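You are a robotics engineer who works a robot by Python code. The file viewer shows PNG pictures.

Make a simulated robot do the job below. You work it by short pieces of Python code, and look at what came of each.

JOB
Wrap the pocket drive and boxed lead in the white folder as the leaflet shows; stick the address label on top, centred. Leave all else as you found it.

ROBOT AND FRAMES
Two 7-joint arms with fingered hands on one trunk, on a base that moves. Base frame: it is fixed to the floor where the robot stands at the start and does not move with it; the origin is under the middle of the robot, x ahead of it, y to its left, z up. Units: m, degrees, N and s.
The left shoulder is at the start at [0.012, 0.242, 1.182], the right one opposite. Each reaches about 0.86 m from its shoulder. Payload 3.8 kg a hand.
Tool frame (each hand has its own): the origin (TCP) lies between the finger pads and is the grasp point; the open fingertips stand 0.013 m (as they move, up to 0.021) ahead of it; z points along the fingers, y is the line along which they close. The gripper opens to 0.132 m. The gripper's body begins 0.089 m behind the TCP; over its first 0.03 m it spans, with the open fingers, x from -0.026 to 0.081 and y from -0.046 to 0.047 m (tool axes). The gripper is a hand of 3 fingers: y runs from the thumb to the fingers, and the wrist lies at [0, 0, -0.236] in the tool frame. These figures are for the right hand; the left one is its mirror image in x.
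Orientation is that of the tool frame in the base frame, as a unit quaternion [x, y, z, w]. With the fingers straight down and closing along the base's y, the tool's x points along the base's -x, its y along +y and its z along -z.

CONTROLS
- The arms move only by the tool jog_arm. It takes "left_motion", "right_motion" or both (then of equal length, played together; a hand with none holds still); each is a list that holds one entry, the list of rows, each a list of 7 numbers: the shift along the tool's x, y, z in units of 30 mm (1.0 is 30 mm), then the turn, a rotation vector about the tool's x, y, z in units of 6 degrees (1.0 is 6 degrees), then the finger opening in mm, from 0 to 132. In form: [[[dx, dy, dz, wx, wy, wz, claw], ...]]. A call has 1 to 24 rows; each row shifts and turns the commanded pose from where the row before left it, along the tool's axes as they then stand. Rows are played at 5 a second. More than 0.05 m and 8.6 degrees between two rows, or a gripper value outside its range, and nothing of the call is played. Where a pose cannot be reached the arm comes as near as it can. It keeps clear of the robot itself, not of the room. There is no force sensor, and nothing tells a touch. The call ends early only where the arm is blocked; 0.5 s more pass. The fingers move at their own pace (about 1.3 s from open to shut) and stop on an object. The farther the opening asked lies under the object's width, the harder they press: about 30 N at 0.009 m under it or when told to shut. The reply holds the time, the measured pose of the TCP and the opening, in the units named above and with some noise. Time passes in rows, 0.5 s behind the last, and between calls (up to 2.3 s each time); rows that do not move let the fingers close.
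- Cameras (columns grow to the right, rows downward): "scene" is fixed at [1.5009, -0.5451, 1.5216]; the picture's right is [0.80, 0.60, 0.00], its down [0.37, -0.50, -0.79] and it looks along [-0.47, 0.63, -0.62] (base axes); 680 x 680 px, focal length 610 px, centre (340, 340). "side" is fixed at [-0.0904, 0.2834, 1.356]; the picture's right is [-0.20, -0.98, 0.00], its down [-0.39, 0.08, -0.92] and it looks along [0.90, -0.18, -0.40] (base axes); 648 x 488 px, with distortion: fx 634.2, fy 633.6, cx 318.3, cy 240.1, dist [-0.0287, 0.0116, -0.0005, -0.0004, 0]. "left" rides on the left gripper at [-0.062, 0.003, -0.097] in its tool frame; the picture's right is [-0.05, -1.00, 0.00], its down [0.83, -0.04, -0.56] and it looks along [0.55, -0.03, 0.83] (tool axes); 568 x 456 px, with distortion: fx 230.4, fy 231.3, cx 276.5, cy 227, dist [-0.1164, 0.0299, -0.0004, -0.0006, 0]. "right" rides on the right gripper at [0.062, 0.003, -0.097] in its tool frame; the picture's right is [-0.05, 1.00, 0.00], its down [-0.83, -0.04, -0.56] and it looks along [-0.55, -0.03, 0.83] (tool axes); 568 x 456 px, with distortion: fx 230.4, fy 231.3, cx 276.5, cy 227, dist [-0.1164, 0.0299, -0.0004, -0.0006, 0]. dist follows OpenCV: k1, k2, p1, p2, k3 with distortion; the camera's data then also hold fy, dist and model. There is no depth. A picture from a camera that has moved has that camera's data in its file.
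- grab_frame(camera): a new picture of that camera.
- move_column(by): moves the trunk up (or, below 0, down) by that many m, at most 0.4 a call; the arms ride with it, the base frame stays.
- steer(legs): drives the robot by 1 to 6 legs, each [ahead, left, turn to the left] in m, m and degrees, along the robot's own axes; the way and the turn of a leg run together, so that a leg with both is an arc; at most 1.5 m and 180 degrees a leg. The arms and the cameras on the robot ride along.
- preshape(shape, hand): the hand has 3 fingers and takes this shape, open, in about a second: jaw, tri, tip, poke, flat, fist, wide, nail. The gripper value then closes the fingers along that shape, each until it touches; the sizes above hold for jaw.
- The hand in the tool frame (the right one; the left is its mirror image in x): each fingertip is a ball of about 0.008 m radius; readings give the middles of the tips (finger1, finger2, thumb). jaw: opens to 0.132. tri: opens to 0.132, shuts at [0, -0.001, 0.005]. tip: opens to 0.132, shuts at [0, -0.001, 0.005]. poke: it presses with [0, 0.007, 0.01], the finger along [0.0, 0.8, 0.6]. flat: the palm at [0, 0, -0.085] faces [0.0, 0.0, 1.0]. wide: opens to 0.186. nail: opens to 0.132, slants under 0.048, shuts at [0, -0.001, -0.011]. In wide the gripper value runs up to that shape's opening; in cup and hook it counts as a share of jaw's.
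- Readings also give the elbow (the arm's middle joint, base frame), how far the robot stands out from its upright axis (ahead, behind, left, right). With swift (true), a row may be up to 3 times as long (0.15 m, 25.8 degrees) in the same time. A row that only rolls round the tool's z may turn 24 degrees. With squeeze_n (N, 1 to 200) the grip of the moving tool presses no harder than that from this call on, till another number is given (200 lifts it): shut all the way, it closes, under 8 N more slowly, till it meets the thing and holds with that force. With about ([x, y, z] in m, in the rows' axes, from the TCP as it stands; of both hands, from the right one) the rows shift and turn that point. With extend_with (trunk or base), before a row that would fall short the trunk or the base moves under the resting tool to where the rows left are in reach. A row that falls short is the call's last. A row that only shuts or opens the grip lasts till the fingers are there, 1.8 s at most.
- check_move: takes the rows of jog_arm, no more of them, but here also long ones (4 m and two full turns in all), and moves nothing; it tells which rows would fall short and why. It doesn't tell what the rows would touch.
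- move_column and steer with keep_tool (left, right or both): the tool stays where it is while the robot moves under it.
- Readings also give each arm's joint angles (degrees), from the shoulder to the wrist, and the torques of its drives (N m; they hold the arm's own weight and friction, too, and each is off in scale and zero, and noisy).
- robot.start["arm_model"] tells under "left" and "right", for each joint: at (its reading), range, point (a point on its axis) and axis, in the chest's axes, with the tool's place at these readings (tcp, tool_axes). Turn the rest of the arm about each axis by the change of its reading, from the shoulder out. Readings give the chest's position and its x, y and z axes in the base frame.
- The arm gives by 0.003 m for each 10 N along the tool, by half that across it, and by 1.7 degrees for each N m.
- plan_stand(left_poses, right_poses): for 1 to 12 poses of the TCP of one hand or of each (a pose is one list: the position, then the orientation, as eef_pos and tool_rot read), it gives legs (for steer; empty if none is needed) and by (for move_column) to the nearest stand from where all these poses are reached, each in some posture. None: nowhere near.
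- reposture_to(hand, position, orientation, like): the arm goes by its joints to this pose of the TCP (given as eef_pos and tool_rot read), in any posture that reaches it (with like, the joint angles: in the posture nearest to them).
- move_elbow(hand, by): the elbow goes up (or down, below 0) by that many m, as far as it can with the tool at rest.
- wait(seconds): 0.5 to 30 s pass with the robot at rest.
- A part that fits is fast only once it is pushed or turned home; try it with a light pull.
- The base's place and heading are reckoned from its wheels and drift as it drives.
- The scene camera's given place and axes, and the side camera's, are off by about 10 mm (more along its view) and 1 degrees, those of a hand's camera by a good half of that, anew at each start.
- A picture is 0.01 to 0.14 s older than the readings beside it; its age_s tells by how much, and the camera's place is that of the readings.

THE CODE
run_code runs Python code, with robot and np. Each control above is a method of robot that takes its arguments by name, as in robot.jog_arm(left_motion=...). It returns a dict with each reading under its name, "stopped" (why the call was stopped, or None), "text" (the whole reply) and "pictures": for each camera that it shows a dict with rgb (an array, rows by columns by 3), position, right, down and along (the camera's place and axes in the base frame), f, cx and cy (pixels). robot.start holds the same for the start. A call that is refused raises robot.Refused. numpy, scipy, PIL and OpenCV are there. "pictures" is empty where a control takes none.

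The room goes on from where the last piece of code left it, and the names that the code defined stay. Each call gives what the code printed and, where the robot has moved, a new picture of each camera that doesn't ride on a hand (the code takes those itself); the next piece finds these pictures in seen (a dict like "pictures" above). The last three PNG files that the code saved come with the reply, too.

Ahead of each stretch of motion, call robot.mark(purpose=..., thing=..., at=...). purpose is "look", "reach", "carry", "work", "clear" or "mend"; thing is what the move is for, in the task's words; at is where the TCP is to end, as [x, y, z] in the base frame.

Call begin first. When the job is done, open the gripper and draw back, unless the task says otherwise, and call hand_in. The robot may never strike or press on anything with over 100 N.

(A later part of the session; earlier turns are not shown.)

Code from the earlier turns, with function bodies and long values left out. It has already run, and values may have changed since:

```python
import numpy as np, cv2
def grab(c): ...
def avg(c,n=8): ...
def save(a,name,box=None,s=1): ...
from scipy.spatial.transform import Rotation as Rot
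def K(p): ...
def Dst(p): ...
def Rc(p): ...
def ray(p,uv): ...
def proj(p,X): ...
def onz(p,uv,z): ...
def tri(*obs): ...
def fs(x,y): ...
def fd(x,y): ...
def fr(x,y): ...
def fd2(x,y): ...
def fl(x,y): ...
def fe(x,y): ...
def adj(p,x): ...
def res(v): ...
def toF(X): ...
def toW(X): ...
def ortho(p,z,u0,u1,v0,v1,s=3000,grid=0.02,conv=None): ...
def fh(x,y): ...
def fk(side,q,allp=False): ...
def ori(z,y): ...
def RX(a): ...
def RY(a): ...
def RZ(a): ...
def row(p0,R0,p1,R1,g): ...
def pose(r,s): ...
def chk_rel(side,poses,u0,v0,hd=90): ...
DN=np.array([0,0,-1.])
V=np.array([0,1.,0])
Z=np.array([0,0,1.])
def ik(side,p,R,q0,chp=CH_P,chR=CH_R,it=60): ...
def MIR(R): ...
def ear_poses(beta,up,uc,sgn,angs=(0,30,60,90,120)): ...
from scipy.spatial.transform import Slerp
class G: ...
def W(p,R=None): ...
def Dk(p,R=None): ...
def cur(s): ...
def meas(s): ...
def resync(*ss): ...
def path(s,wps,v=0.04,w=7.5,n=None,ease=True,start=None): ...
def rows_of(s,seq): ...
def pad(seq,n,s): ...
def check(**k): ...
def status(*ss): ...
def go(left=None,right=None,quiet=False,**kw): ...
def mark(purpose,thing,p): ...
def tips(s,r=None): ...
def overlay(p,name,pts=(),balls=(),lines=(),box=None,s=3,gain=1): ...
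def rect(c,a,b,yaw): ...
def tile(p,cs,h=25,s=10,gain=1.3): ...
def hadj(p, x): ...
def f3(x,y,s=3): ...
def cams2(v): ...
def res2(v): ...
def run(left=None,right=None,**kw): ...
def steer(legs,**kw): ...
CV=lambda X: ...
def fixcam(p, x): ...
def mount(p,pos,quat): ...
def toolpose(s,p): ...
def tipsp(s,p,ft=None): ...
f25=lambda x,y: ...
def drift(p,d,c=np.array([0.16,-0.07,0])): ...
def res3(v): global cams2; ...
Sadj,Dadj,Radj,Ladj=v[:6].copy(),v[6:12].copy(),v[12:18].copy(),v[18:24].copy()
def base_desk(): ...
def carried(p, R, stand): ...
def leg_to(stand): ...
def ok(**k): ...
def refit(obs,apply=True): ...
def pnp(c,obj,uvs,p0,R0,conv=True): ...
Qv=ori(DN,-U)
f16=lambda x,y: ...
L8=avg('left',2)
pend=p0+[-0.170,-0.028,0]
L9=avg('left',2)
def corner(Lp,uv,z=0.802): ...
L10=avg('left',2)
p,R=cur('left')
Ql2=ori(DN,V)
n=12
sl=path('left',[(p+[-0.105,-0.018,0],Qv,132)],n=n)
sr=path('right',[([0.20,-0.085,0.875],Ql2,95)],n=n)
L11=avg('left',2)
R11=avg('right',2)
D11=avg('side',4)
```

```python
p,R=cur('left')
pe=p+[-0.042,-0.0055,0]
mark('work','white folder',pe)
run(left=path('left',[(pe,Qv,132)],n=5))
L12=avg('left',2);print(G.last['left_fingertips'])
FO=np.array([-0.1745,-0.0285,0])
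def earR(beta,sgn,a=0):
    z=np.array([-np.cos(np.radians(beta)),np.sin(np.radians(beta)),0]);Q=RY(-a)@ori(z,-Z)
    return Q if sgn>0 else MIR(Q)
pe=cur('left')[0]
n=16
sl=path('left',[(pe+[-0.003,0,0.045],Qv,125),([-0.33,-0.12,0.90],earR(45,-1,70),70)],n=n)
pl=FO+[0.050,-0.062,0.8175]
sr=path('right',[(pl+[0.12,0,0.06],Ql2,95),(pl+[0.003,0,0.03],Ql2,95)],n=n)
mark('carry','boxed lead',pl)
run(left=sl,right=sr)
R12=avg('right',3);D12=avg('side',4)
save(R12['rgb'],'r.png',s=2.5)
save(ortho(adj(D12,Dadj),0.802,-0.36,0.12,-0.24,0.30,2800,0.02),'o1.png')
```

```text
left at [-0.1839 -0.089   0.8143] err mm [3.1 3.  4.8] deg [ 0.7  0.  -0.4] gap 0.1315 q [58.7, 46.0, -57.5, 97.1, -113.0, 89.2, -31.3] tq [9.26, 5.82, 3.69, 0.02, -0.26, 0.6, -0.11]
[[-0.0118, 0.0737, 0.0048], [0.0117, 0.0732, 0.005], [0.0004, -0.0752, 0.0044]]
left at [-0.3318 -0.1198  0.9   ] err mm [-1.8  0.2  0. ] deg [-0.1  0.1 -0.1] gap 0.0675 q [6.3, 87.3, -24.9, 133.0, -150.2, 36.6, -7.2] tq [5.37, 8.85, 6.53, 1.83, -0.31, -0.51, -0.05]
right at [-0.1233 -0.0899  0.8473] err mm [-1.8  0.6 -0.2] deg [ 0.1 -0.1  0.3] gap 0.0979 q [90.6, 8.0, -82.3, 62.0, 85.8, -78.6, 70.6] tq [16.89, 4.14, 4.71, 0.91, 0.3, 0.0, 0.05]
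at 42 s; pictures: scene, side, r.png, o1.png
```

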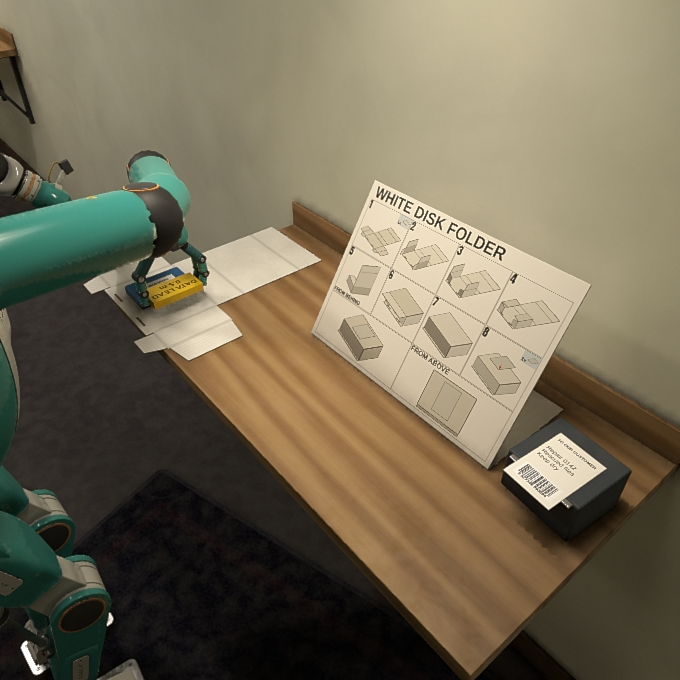

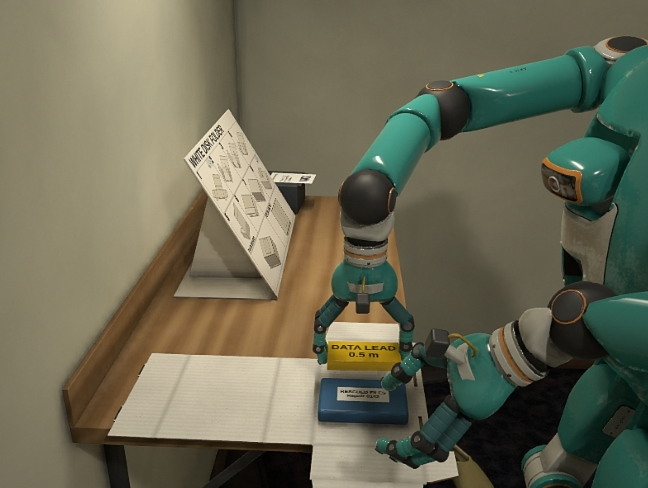

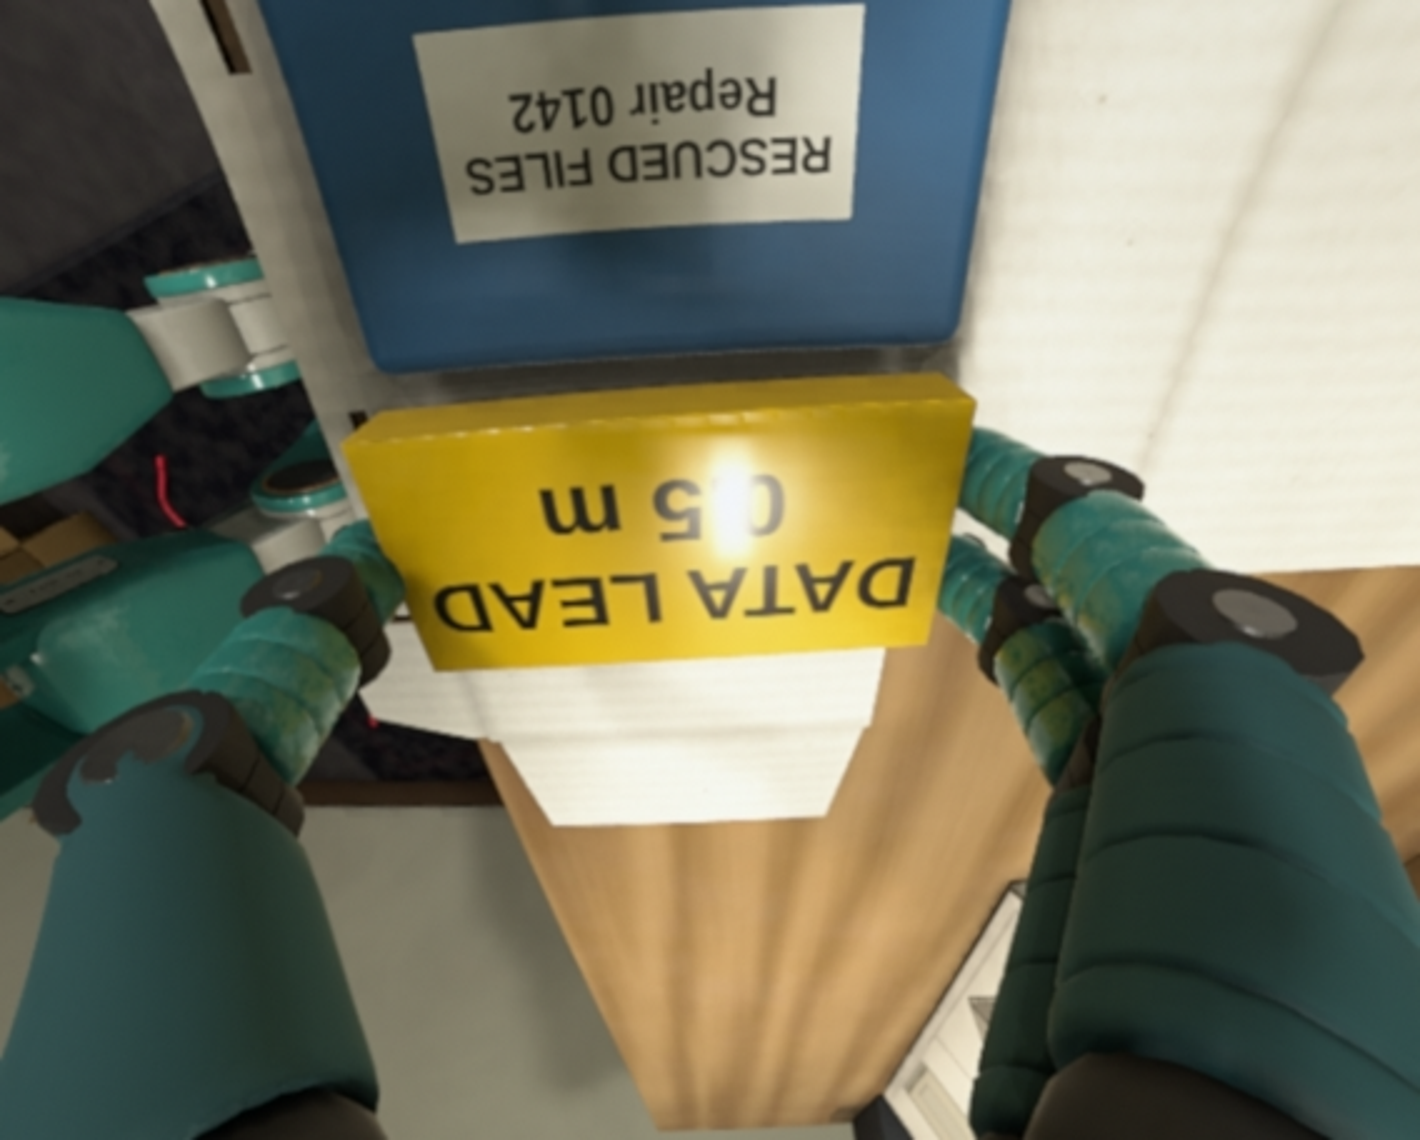

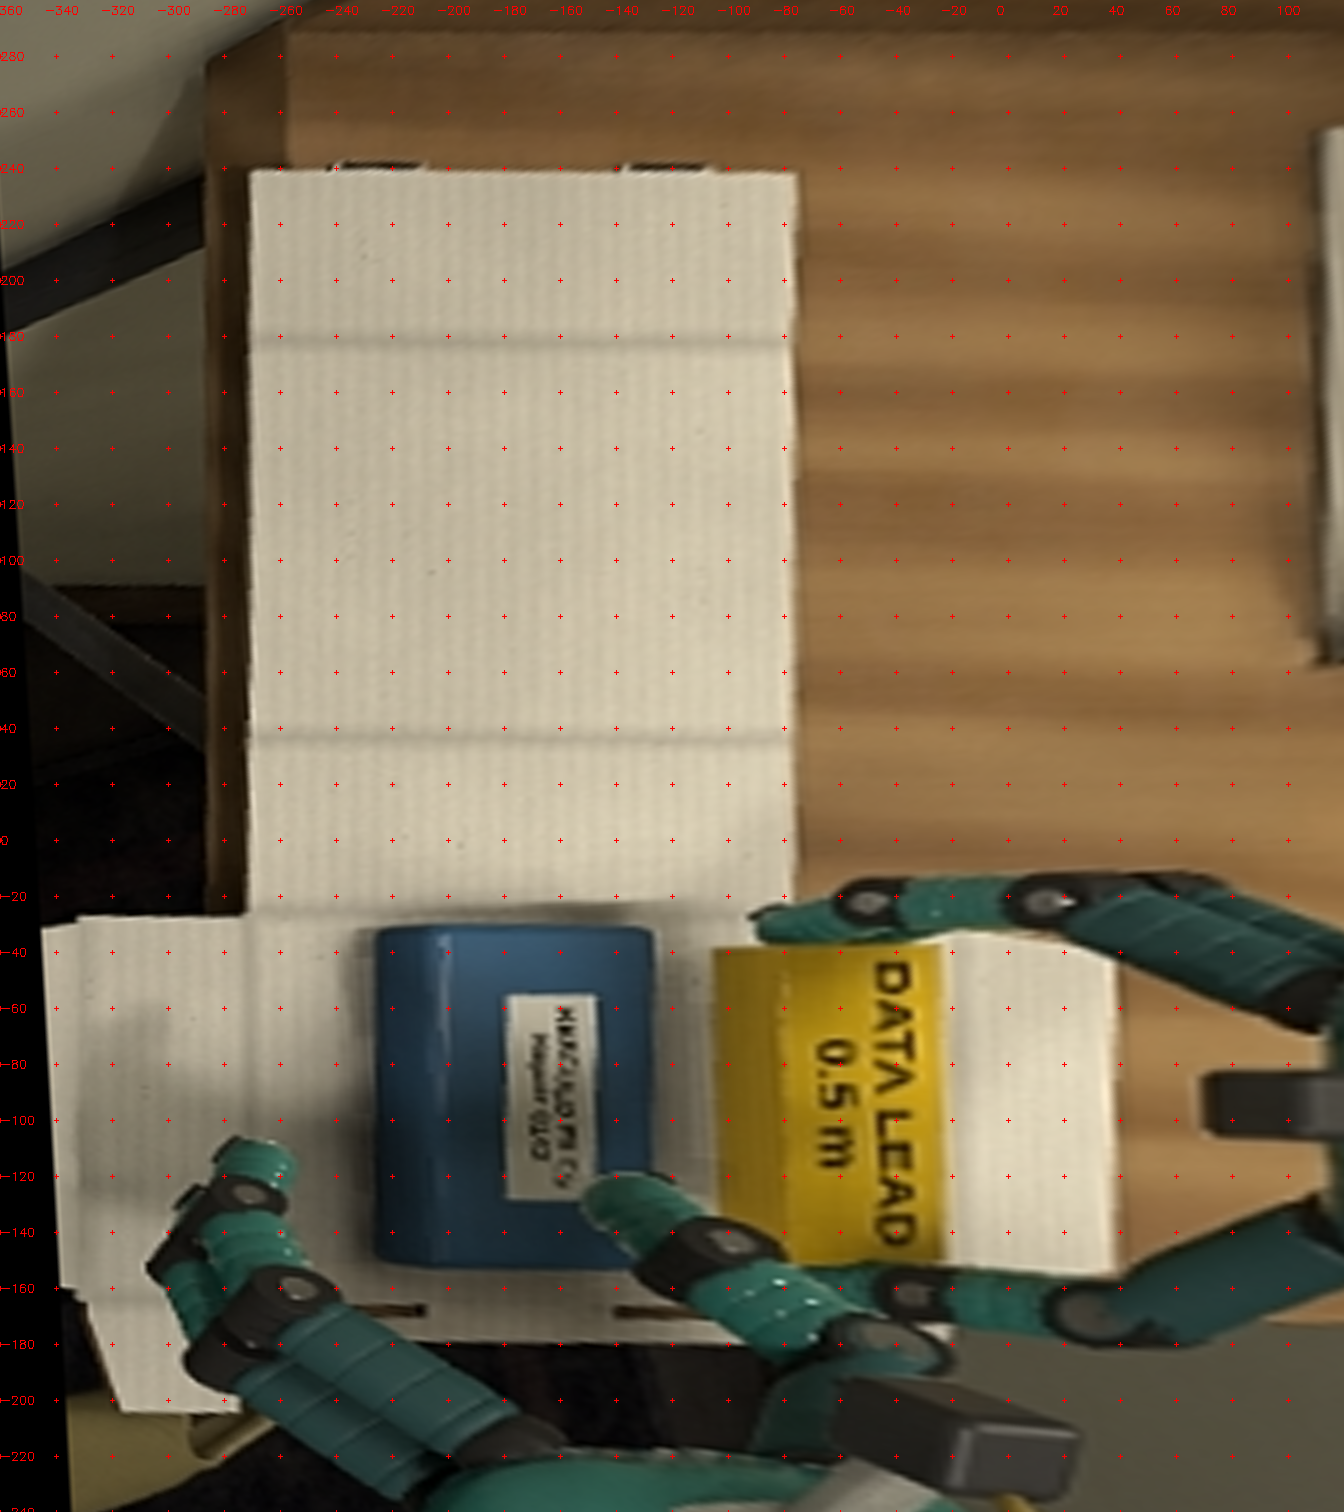

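```python
Rk=hadj(R12,Radj);tp,tR=Dk(*toolpose('right',R12))
q=np.array([Dk(onz(Rk,f25(*a),tp[2]+0.0005)) for a in[(343,442),(975,402),(925,644),(434,671)]]);print(q,q.mean(0)-tp)
dq=np.array([Dk(onz(Rk,f25(*a),0.8218)) for a in[(413,36),(865,4),(852,219),(456,243)]]);print(dq,dq.mean(0))
off=q.mean(0)-tp
pl=np.array([dq.mean(0)[0]+0.038+0.004+0.026-off[0],-0.088-off[1],0.8178]);print(pl)
Ql3=RZ(-0.3)@Ql2
mark('carry','boxed lead',pl)
sr=path('right',[(pl+[0,0,0.012],Ql3,95),(pl,Ql3,95)],n=4)+[(pl,Ql3,124)]
run(right=sr)
R13=avg('right',2);save(R13['rgb'],'r.png',s=2)
```

```text
[[-0.1497 -0.1453  0.8471]
 [-0.1495 -0.0398  0.8471]
 [-0.0972 -0.0395  0.8471]
 [-0.0966 -0.1459  0.8471]] [ 0.0002 -0.0025  0.0005]
[[-0.2064 -0.1263  0.8218]
 [-0.2058 -0.0556  0.8218]
 [-0.1754 -0.0558  0.8218]
 [-0.1763 -0.1268  0.8218]] [-0.191  -0.0911  0.8218]
[-0.1232 -0.0855  0.8178]
right at [-0.1248 -0.0841  0.8179] err mm [-1.7  1.4  0.1] deg [0.2 0.  0. ] gap 0.1235 q [88.0, 5.3, -83.2, 56.8, 84.2, -76.5, 68.4] tq [16.84, 3.74, 3.76, 0.73, 0.23, -0.06, 0.04]
at 45 s; pictures: scene, side, r.png
```

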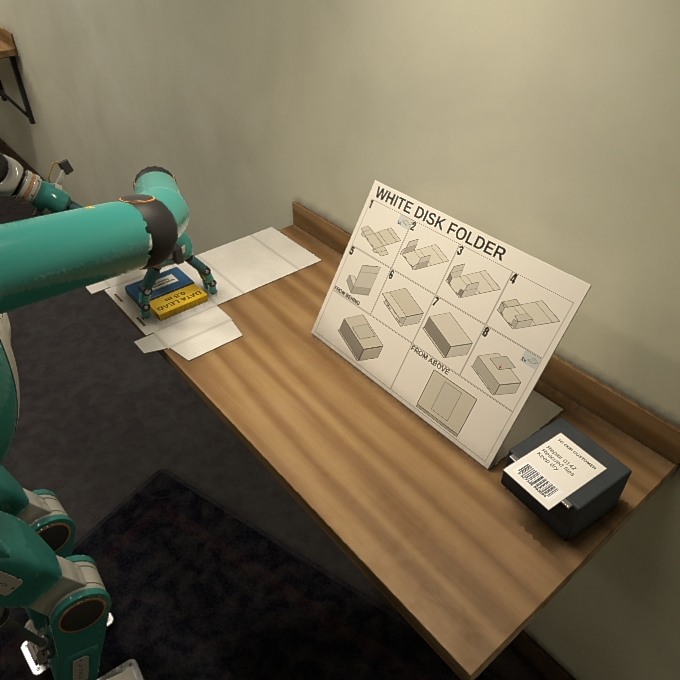

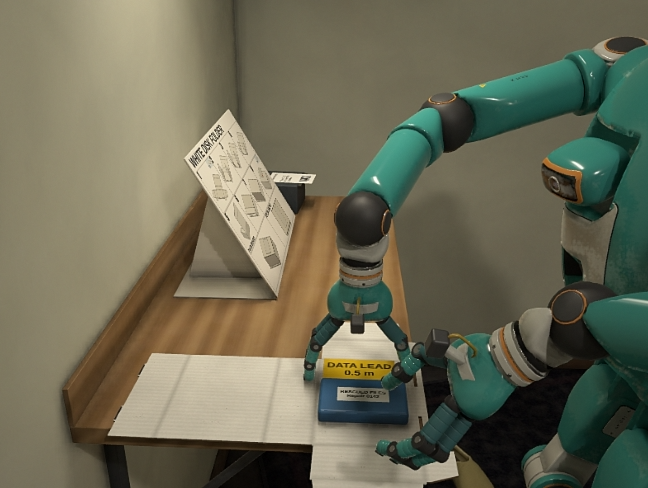

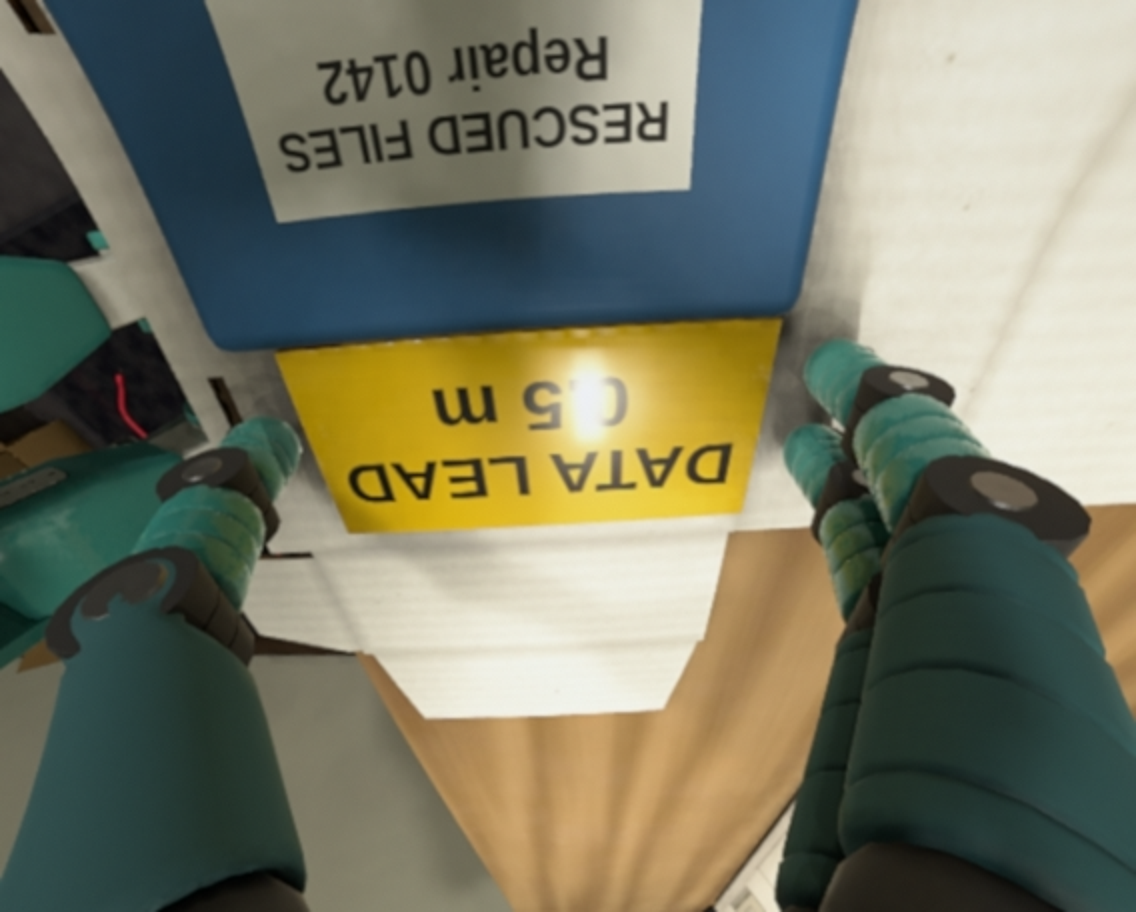

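```python
FO=np.array([-0.174,-0.027,0.]);FY=-0.3
ZB=0.801  # mid-plane of the board
def Fp(p,R=None):  # folder frame (z from the board's mid-plane) -> desk frame
    q=RZ(FY)@np.array(p,float)+FO+[0,0,ZB]
    return q if R is None else (q,RZ(FY)@R)
def earpose(sgn,a,beta,TU=True,r=0.028,v=-0.166,back=0):
    z=np.array([-np.cos(np.radians(beta)),np.sin(np.radians(beta)),0]);Q=RY(-a)@ori(z,-Z if TU else Z)
    p=np.array([0.0975,v,0])+RY(-a)@np.array([r,0,0])-back*Q[:,2]
    if sgn<0: p=p*[-1,1,1];Q=MIR(Q)
    return Fp(p,Q)
def chk(stand,**k):
    n=max(len(q) for q in k.values())
    k={s:pad([(*carried(p,R,stand),40) for p,R in q],n,s) for s,q in k.items()}
    t=robot.check_move(**{s+'_motion':[rows_of(s,q)] for s,q in k.items()})['text']
    return [l[:200] for l in t.split('\n') if 'fingertips at' not in l]
for D in(0.46,0.50):
  B=(-0.174,-0.174-D,90)
  for beta in(65,80):
    for TU in(True,False):
        r0=(np.array([-0.05,-0.15,0.92]),ori([-0.2,0.5,-1],[1,1,0] if TU else [-1,1,0]))
        r1=(earpose(1,60,50,TU)[0]+[0.05,-0.05,0.05],earpose(1,60,50,TU)[1])
        rs=[r0,r1,earpose(1,0,beta,TU,back=0.05)]+[earpose(1,a,beta,TU) for a in(0,30,60,90,105,120)]
        ls=[earpose(-1,30,beta,True,r=0.08,back=0.05)]*2+[earpose(-1,0,beta,True,back=0.05)]+[earpose(-1,a,beta,True) for a in(0,30,60,90,105,120)]
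        print(D,beta,TU,chk(B,left=ls,right=rs))
```

```text
0.46 65 True ["left hand would fall short: row 6, 7, 8, 9 (row 6: the arm would meet the robot's body; short by 0.006 m and 13.0 degrees; another posture of the arm reaches the last pose; with extend_with the robot "]
0.46 65 False ["left hand would fall short: row 6, 7, 8, 9 (row 6: the arm would meet the robot's body; short by 0.006 m and 13.0 degrees; another posture of the arm reaches the last pose; with extend_with the robot "]
0.46 80 True ["left hand would fall short: row 5, 6, 7, 8, 9 (row 5: the arm would meet the robot's body; short by 0.004 m and 10.0 degrees; another posture of the arm reaches the last pose; with extend_with the rob"]
0.46 80 False ["left hand would fall short: row 5, 6, 7, 8, 9 (row 5: the arm would meet the robot's body; short by 0.005 m and 10.0 degrees; another posture of the arm reaches the last pose; with extend_with the rob"]
0.5 65 True ['every row is in reach']
0.5 65 False ['every row is in reach']
0.5 80 True ["left hand would fall short: row 5, 6, 7, 8, 9 (row 5: the arm would meet the robot's body; short by 0.006 m and 13.0 degrees; another posture of the arm reaches the last pose; with extend_with the rob", "right hand would fall short: row 5 (row 5: the arm would meet the robot's body; short by 0.009 m and 19.0 degrees; another posture of the arm reaches the last pose; with extend_with the robot looks fo"]
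0.5 80 False ["left hand would fall short: row 5, 6, 7, 8, 9 (row 5: the arm would meet the robot's body; short by 0.006 m and 13.0 degrees; another posture of the arm reaches the last pose; with extend_with the rob"]
at 45 s; pictures: scene, side
```

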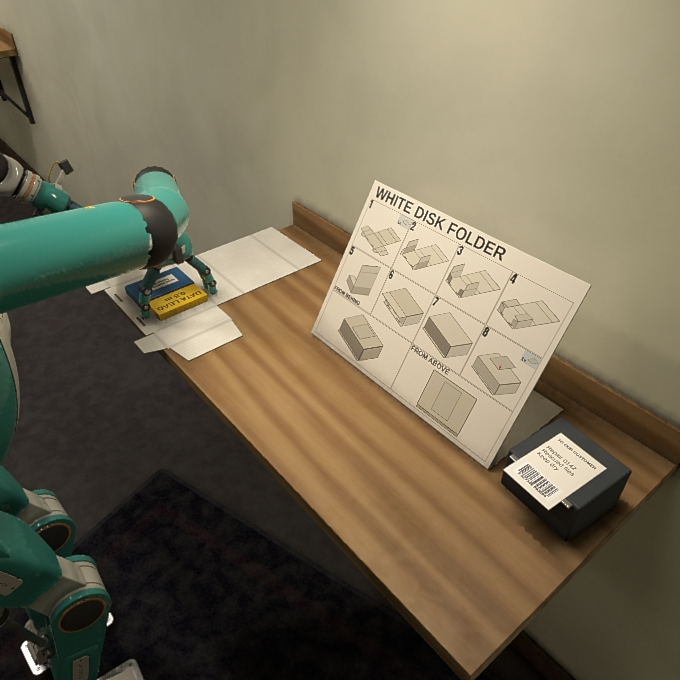

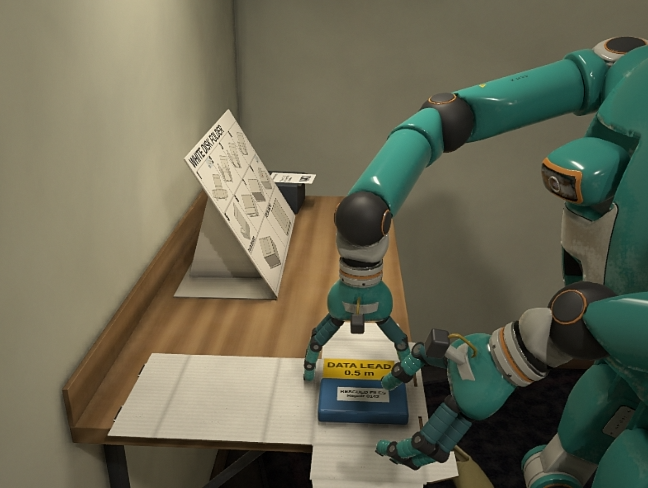

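```python
def chest():
    r=G.last;return np.array(r['chest position']),np.array(r['chest axes']).T
def sim(s,poses,stand=None,q0=None,every=1,start=None,show=True):
    q=np.array(G.last[s+'_joint angles'] if q0 is None else q0,float);cp,cR=chest()
    p0,R0=cur(s) if start is None else start
    out=[]
    for i,ps in enumerate(poses):
        p,R=ps[:2]
        if stand: p,R=carried(p,R,stand)
        n=int(max(np.linalg.norm(p-p0)/0.03,np.degrees(Rot.from_matrix(R0.T@R).magnitude())/6))+1
        sl=Slerp([0,1],Rot.from_matrix([R0,R]))
        for t in np.arange(1,n+1)/n:
            q,e=ik(s,*W(p0+(p-p0)*t,sl(t).as_matrix()),q,cp,cR,it=15)
        p0,R0=p,R;out.append(q)
        if show and i%every==0: print(s[0],i,np.round(q).astype(int),'' if e<1e-3 else 'MISS %.3f'%e)
    return out
B=(-0.174,-0.174-0.53,90)
for beta in(50,70):
    print('beta',beta)
    sim('left',[earpose(-1,30,beta,True,r=0.08,back=0.05),earpose(-1,0,beta,True,back=0.05)]+[earpose(-1,a,beta,True) for a in(0,30,60,90,120)],B)
    for TU in(True,False):
        r0=(np.array([-0.05,-0.15,0.92]),ori([-0.2,0.5,-1],[1,1,0] if TU else [-1,1,0]))
        r1=(earpose(1,60,50,TU)[0]+[0.05,-0.05,0.05],earpose(1,60,50,TU)[1])
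        sim('right',[r0,r1,earpose(1,0,beta,TU,back=0.05)]+[earpose(1,a,beta,TU) for a in(0,30,60,90,120)],B)
```

```text
beta 50
l 0 [  10   54  -29  113 -142   13  -15] 
l 1 [  21   50  -56   90 -129  -30   -5] 
l 2 [  27   45  -58   84 -127  -28   -6] 
l 3 [  13   31  -25  102 -136   22  -39] 
l 4 [  15   20  -21  111 -164   55  -42] MISS 0.020
l 5 [  67   42  -86  111 -164   77   10] MISS 0.036
l 6 [  84   24 -106   98 -153   93    6] 
r 0 [ 80  54 -75 101  64 -61 118] 
r 1 [ 20  51 -36 128  13 -55 171] 
r 2 [ 22  50 -58  90  55  31 171] 
r 3 [ 28  45 -60  84  59  29 169] 
r 4 [ 11  26 -20 102  47 -26 134] 
r 5 [ 14  15 -18 111  12 -56 133] 
r 6 [ 21   8 -28 109 -15 -75 126] 
r 7 [ 28   3 -39  96 -37 -88 118] 
r 0 [ 88  56 -86 101  68 -54  26] 
r 1 [ 62  69 -89 130  -5 -51  41] 
r 2 [  2  19  -9  89 -58  32  74] 
r 3 [  8  16 -11  83 -59  29  73] 
r 4 [ 41  56 -72 103 -45 -24  84] 
r 5 [ 68  54 -96 113  -6 -50  48] 
r 6 [  80   41 -103  111   15  -75   25] 
r 7 [  85   23 -107   97   28  -93    7] 
beta 70
l 0 [  -6   17  -12  115 -163   18  -32] 
l 1 [  -2   20  -24   98 -136  -10  -29] 
l 2 [   6   17  -24   90 -133   -9  -31] 
l 3 [   1    0   -9  101 -150   17  -59] 
l 4 [   0  -23    3  107 -164   31  -98] MISS 0.005
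l 5 [   0  -23    8  108 -164   29 -132] MISS 0.077
l 6 [   2  -23   14  106 -164   16 -172] MISS 0.182
r 0 [ 80  54 -75 101  64 -61 118] 
r 1 [ 20  51 -36 128  13 -55 171] 
r 2 [ -3  17 -23  98  35   9 157] 
r 3 [  5  15 -22  91  40   8 153] 
r 4 [  1   1 -10 101  23 -16 128] 
r 5 [  0  -9  -9 107  -3 -29 114] 
r 6 [  1 -15 -14 105 -33 -34 107] 
r 7 [  4 -15 -21  97 -63 -40 108] 
r 0 [ 88  56 -86 101  68 -54  26] 
r 1 [ 62  69 -89 130  -5 -51  41] 
r 2 [ 19  43 -61  99 -83 -44 124] 
r 3 [ 24  39 -60  92 -81 -40 124] 
r 4 [ 29  43 -64 103 -52 -45  74] 
r 5 [ 40  43 -72 109 -33 -62  37] 
r 6 [ 48  37 -78 107 -25 -80   8] 
r 7 [ 53  28 -85  99 -23 -94 -16]
at 45 s; pictures: none, as the robot has not moved
```

```python
B=(-0.174,-0.174-0.50,90);BETA=60
p,R=cur('right')
pr,Qr=carried([-0.01,-0.26,0.885],earpose(1,40,BETA,False)[1],B)
sr=path('right',[(p+[0.002,0,0.04],R,124),(pr,Qr,50)])
print(len(sr),pr);sim('right',sr,every=4)
mark('clear','boxed lead',pr)
run(right=sr)
mark('reach','white folder',earpose(1,0,BETA,False)[0])
steer([leg_to(B)]);print(base_desk());status()
```

```text
17 [ 0.1498 -0.131   0.885 ]
r 0 [ 90   7 -82  60  85 -78  70] 
r 4 [ 93  14 -86  79  76 -76  77] 
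r 8 [ 95  28 -99 112  43 -75  91] 
r 12 [  87   46 -117  133   -6  -81   92] 
r 16 [  78   63 -126  133  -41  -73   91] 
right at [ 0.1492 -0.1314  0.8842] err mm [-0.6 -0.4 -0.8] deg [0.1 0.  0.3] gap 0.0459 q [77.8, 64.0, -125.5, 133.5, -41.8, -71.9, 90.3] tq [9.94, 4.72, 1.77, 3.09, -0.51, -0.61, 0.11]
None [0.4624, -0.482, 75.8] [0.441, 0.28, 0.632, 0.543]
(np.float64(-0.17633598028715378), np.float64(-0.6726610116171998), np.float64(89.98009696389533))
left at [-0.4927 -0.2572  0.902 ] err mm [0. 0. 0.] deg [0. 0. 0.] gap 0.0695 q [5.7, 87.2, -24.5, 133.1, -150.8, 36.3, -6.8] tq [4.79, 9.04, 6.5, 1.84, -0.33, -0.65, -0.05]
right at [-0.0126 -0.2598  0.8836] err mm [0. 0. 0.] deg [0. 0. 0.] gap 0.0504 q [77.7, 64.0, -125.5, 133.6, -41.8, -72.0, 90.4] tq [11.19, 4.98, 1.83, 3.09, -0.4, -0.63, 0.01]
at 51 s; pictures: scene, side
```

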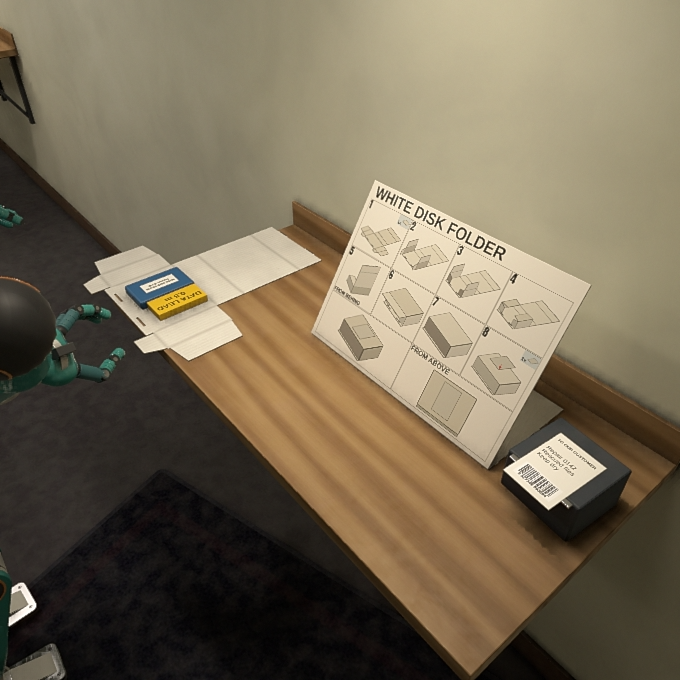

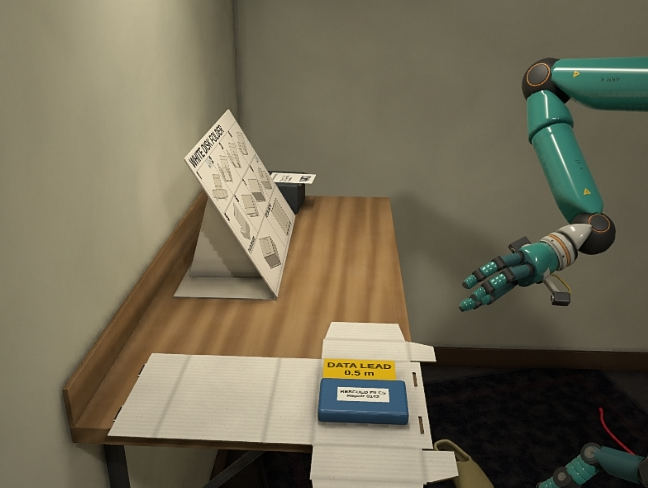

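```python
pre={s:earpose(g,0,BETA,False,back=0.05) for s,g in(('left',-1),('right',1))}
qs=sim('right',[pre['right']]+[earpose(1,a,BETA,False) for a in(0,20,40,60,80,100,120)])
cp,cR=chest()
tl=earpose(-1,0,BETA,False,back=0.075)
ql,e=ik('left',*W(*tl),qs[0],cp,cR);print(ql,e)
q0=np.array(G.last['left_joint angles'])
for t in np.linspace(0,1,11):
    p,R=fk('left',q0+(ql-q0)*t);print(round(t,1),Dk(cp+cR@p))
```

```text
r 0 [  50   53 -109  101  -76  -69  142] 
r 1 [  52   49 -104   95  -73  -64  142] 
r 2 [  56   54 -103  106  -59  -57  114] 
r 3 [  62   54 -104  113  -39  -59   84] 
r 4 [  69   50 -106  118  -20  -69   59] 
r 5 [  74   43 -106  118   -6  -81   40] 
r 6 [  77   34 -107  113    5  -93   24] 
r 7 [  79   24 -109  105   12 -103   10] 
[  48.4166   55.1834 -108.8928  102.9561  -79.0627  -70.2531  141.1833] 9.008368698687745e-06
0.0 [-0.4937 -0.2574  0.9002]
0.1 [-0.4442 -0.272   0.8732]
0.2 [-0.3977 -0.2848  0.8597]
0.3 [-0.3582 -0.2938  0.8557]
0.4 [-0.3279 -0.2978  0.8563]
0.5 [-0.3076 -0.2968  0.8569]
0.6 [-0.2969 -0.2917  0.8539]
0.7 [-0.2953 -0.2839  0.8457]
0.8 [-0.3019 -0.2749  0.8325]
0.9 [-0.3164 -0.2658  0.8165]
1.0 [-0.3382 -0.2571  0.801 ]
at 51 s; pictures: none, as the robot has not moved
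```

```python
mark('reach','white folder',earpose(-1,0,BETA,False)[0])
pw,Rw=W(*tl)
r=robot.reposture_to(hand='left',position=[float(x) for x in pw],orientation=[float(x) for x in Rot.from_matrix(Rw).as_quat()],like=[float(x) for x in ql]);G.last=r;print(r['stopped'])
G.cmd['left']=(pw,Rw);status('left')
mark('reach','white folder',earpose(1,0,BETA,False)[0])
pre={s:earpose(g,0,BETA,False,back=0.04) for s,g in(('left',-1),('right',1))}
n=8
run(left=path('left',[(*pre['left'],36)],n=n),right=path('right',[(pre['right'][0]+[0.008,-0.012,0.02],earpose(1,10,BETA,False)[1],40),(*pre['right'],36)],n=n))
L14=avg('left',3);R14=avg('right',3);S14=avg('scene',4);D14=avg('side',4)
save(L14['rgb'],'l.png',s=2.5);save(R14['rgb'],'r.png',s=2.5)
save(np.hstack([overlay(fixcam(S14,Sadj),None,balls=list(tipsp('left',L14))+list(tipsp('right',R14)),box=(40,230,220,390),s=5),overlay(fixcam(D14,Dadj),None,balls=list(tipsp('left',L14))+list(tipsp('right',R14)),box=(380,320,560,480),s=5)]),'o1.png')
```

```text
None
left at [-0.339  -0.2578  0.801 ] err mm [-0.8 -0.7  0. ] deg [0.1 0.1 0.1] gap 0.0696 q [44.7, 56.4, -103.5, 103.1, -81.2, -66.5, 140.5] tq [8.72, 5.36, 4.72, 3.09, -0.41, -0.93, -0.03]
left at [-0.3211 -0.2272  0.8016] err mm [-0.5 -0.4  0.6] deg [-0.2  0.2 -0.1] gap 0.0361 q [47.3, 53.2, -102.2, 99.6, -78.1, -64.0, 141.0] tq [9.05, 5.66, 4.59, 2.65, -0.41, -0.89, -0.05]
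right at [-0.0293 -0.2272  0.8042] err mm [0.3 1.2 3.2] deg [-0.1 -0.2  0.3] gap 0.0366 q [57.1, 50.6, -115.9, 100.1, -71.7, -73.4, 143.3] tq [11.02, 5.49, 1.99, 2.41, -0.21, -0.76, 0.09]
at 58 s; pictures: scene, side, l.png, r.png, o1.png
```

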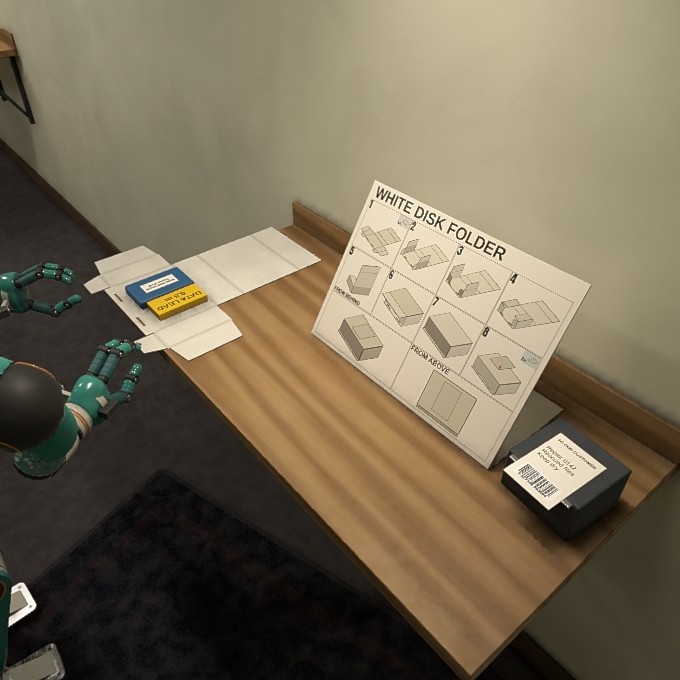

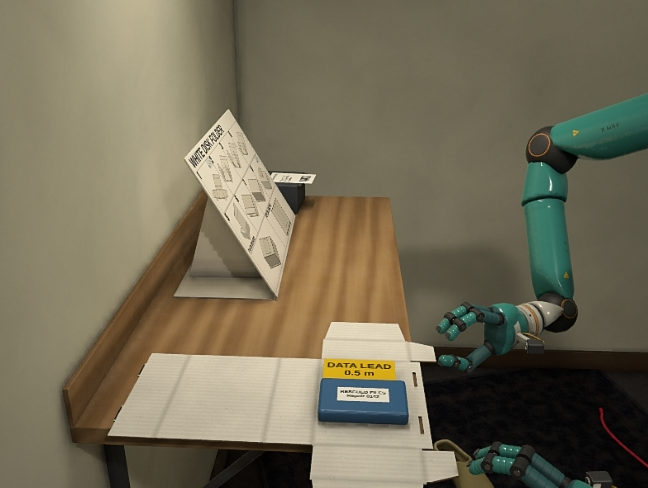

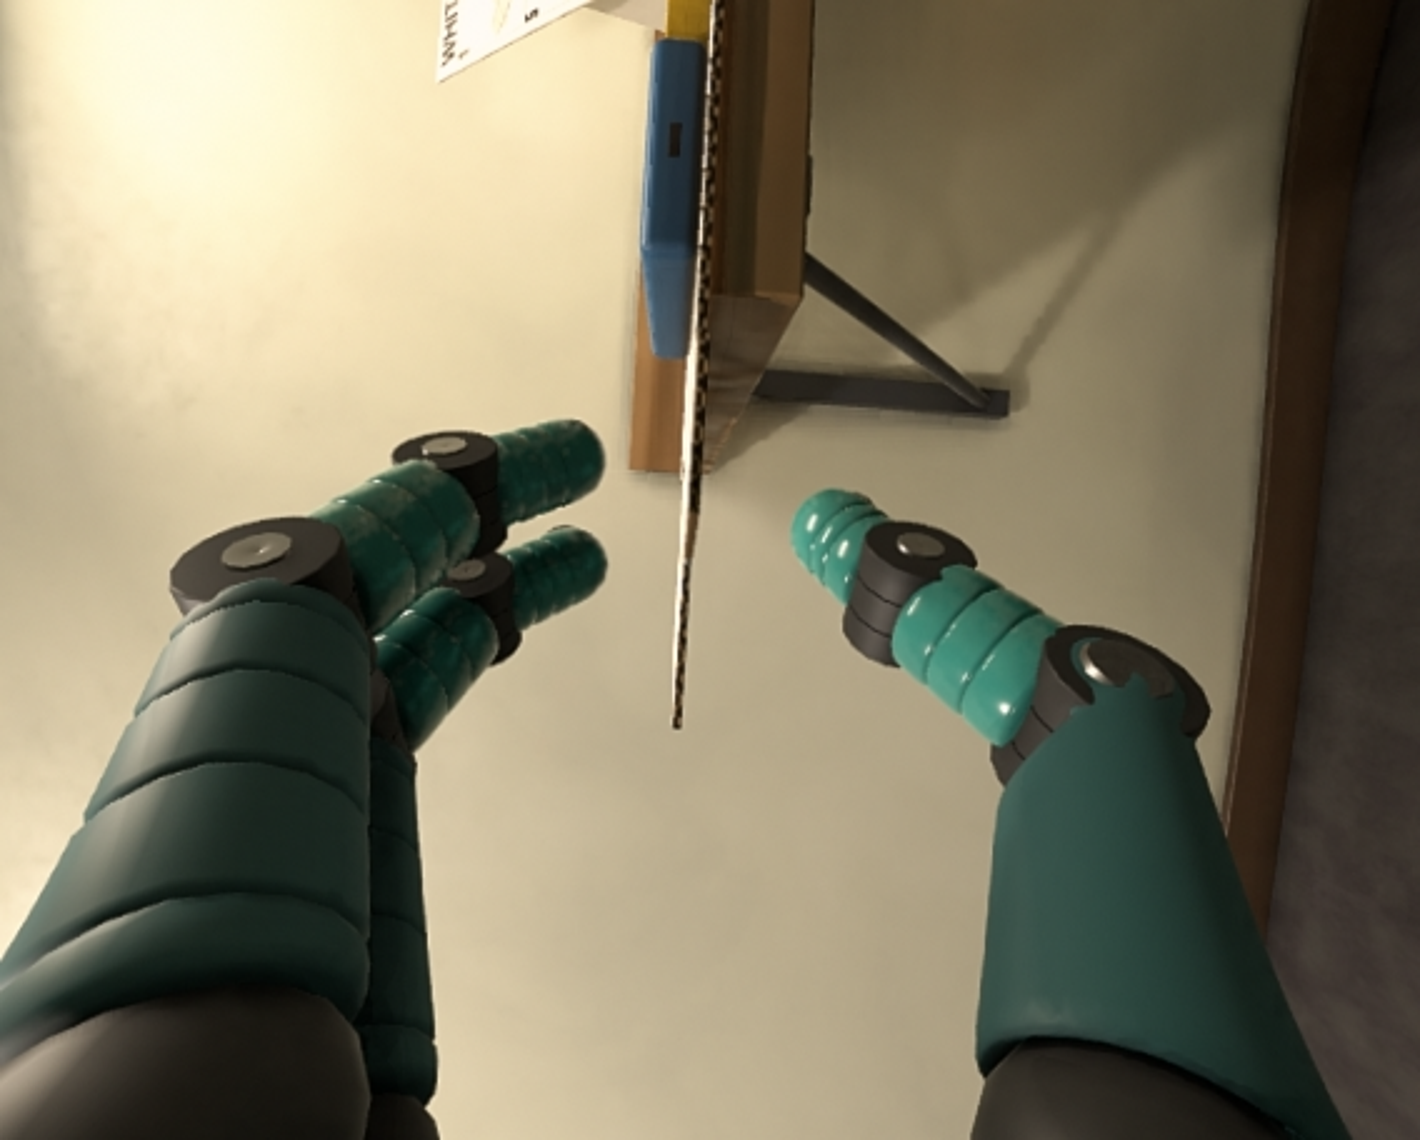

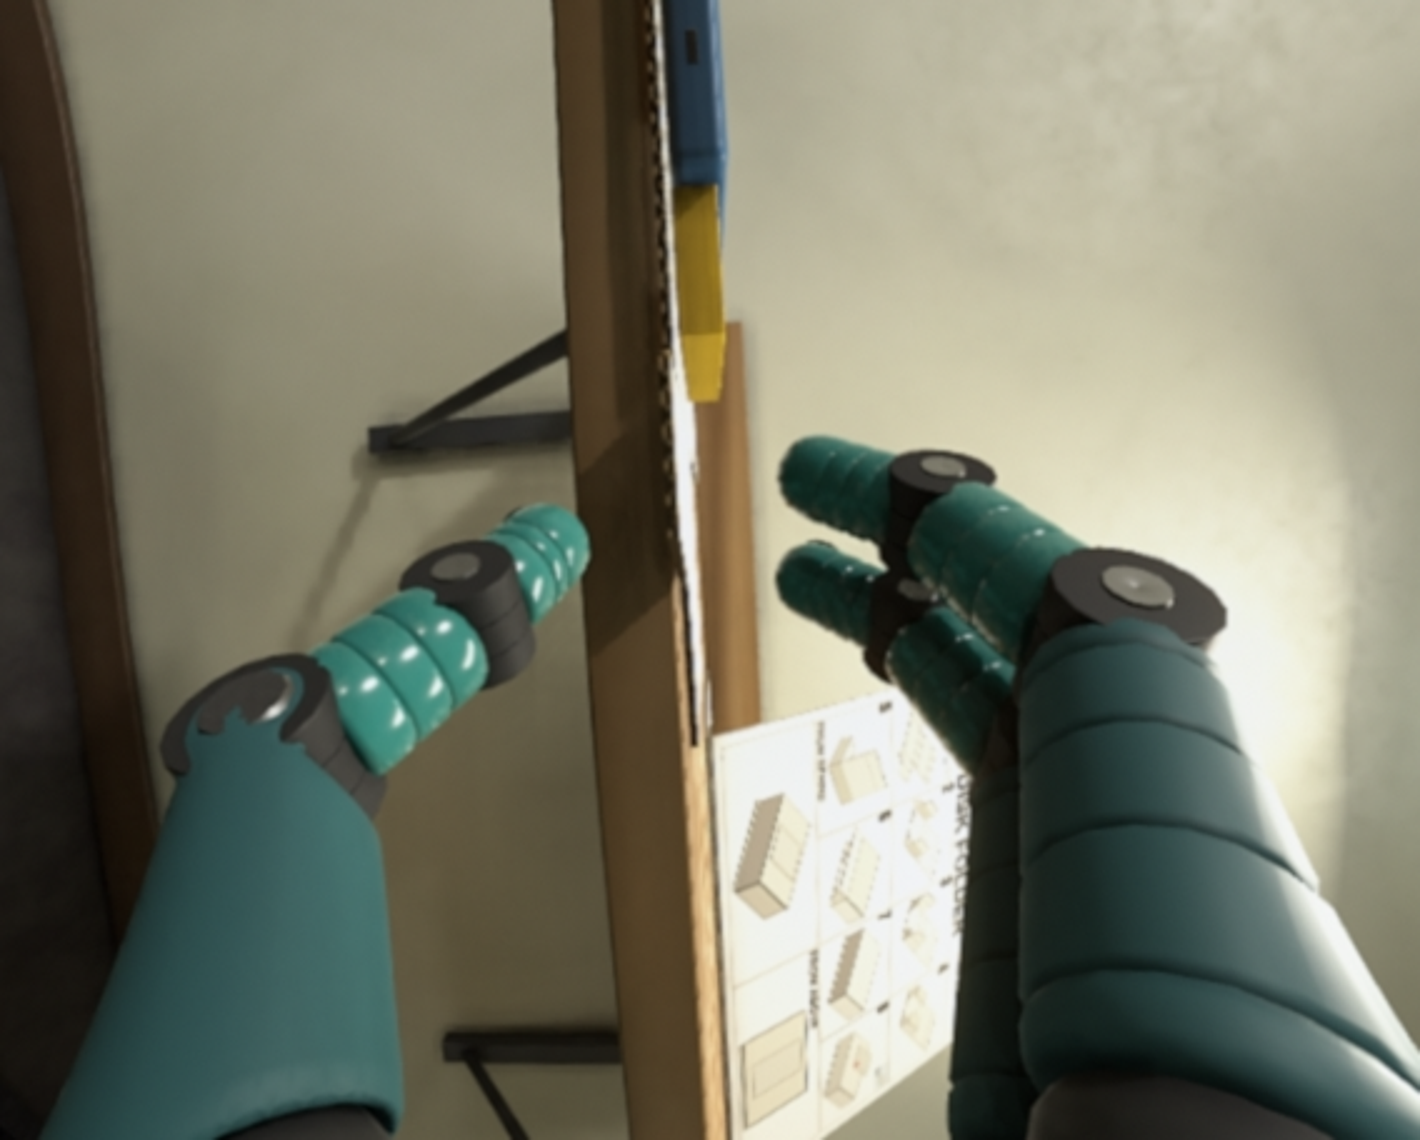

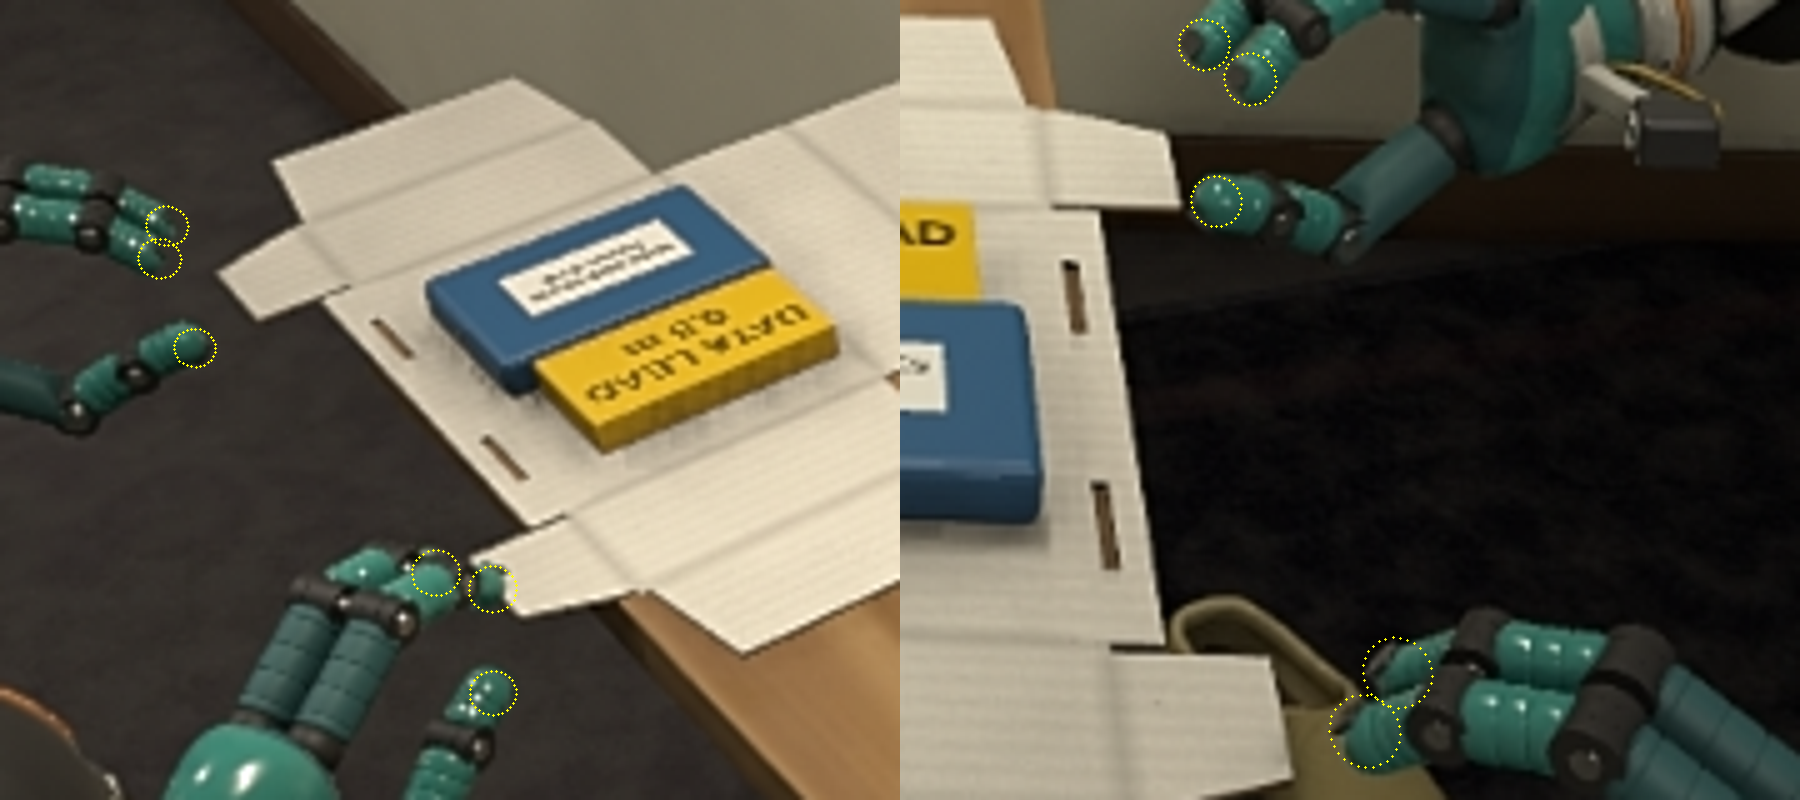

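```python
print(Dk(toolpose('left',L14)[0]),Dk(toolpose('right',R14)[0]))
pl,Ql=earpose(-1,0,BETA,False);pr,Qr=earpose(1,0,BETA,False)
dzr=np.array([0,0,-0.001])
sl=path('left',[(pl,Ql,24)],n=4)+[(pl,Ql,0)]
sr=path('right',[(pr+dzr,Qr,24)],n=4)+[(pr+dzr,Qr,0)]
fold=lambda g,angs,gr=0:[(*earpose(g,a,BETA,False),gr) for a in angs]
print(ok(left=sl+fold(-1,range(10,121,10)),right=sr+fold(1,range(10,121,10))))
mark('reach','white folder',pl)
r=run(left=sl,right=sr,squeeze_n=15);print(r['left_fingertips'],r['right_fingertips'])
L15=avg('left',2);R15=avg('right',2)
save(np.hstack([L15['rgb'],R15['rgb']]),'l.png',s=1.6)
```

```text
[-0.319  -0.2268  0.8   ] [-0.0289 -0.2271  0.8035]
17 ['left hand would fall short: row 17 (row 17: the arm would meet the other arm; short by 0.002 m and 3.0 degrees; another posture of the arm reaches the last pose; with extend_with the robot looks for a place from which the rows are in reach)', 'right hand would fall short: row 17 (row 17: the arm would meet the other arm; short by 0.002 m and 4.0 degrees; another posture of the arm reaches the last pose; with extend_with the robot looks for a place from which the rows are in reach)']
False
left at [-0.2999 -0.1922  0.8002] err mm [ 0.5  0.1 -0.8] deg [-0.2  0.2 -0.1] gap 0.0 q [50.2, 49.1, -100.9, 94.5, -75.1, -61.2, 142.1] tq [9.48, 5.39, 4.7, 2.89, -0.38, -0.97, -0.06]
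right at [-0.0485 -0.1936  0.8032] err mm [0.9 0.  3.2] deg [-0.1 -0.1  0.2] gap 0.0 q [59.2, 47.1, -114.2, 95.4, -68.7, -70.4, 144.7] tq [11.76, 6.23, 2.25, 2.43, -0.24, -1.0, 0.02]
[[-0.012, 0.0077, 0.0048], [0.0124, 0.0085, 0.0044], [-0.0005, -0.0069, 0.0039]] [[0.0115, 0.0064, 0.0046], [-0.0113, 0.006, 0.006], [0.0001, -0.0075, 0.0041]]
at 61 s; pictures: scene, side, l.png
```

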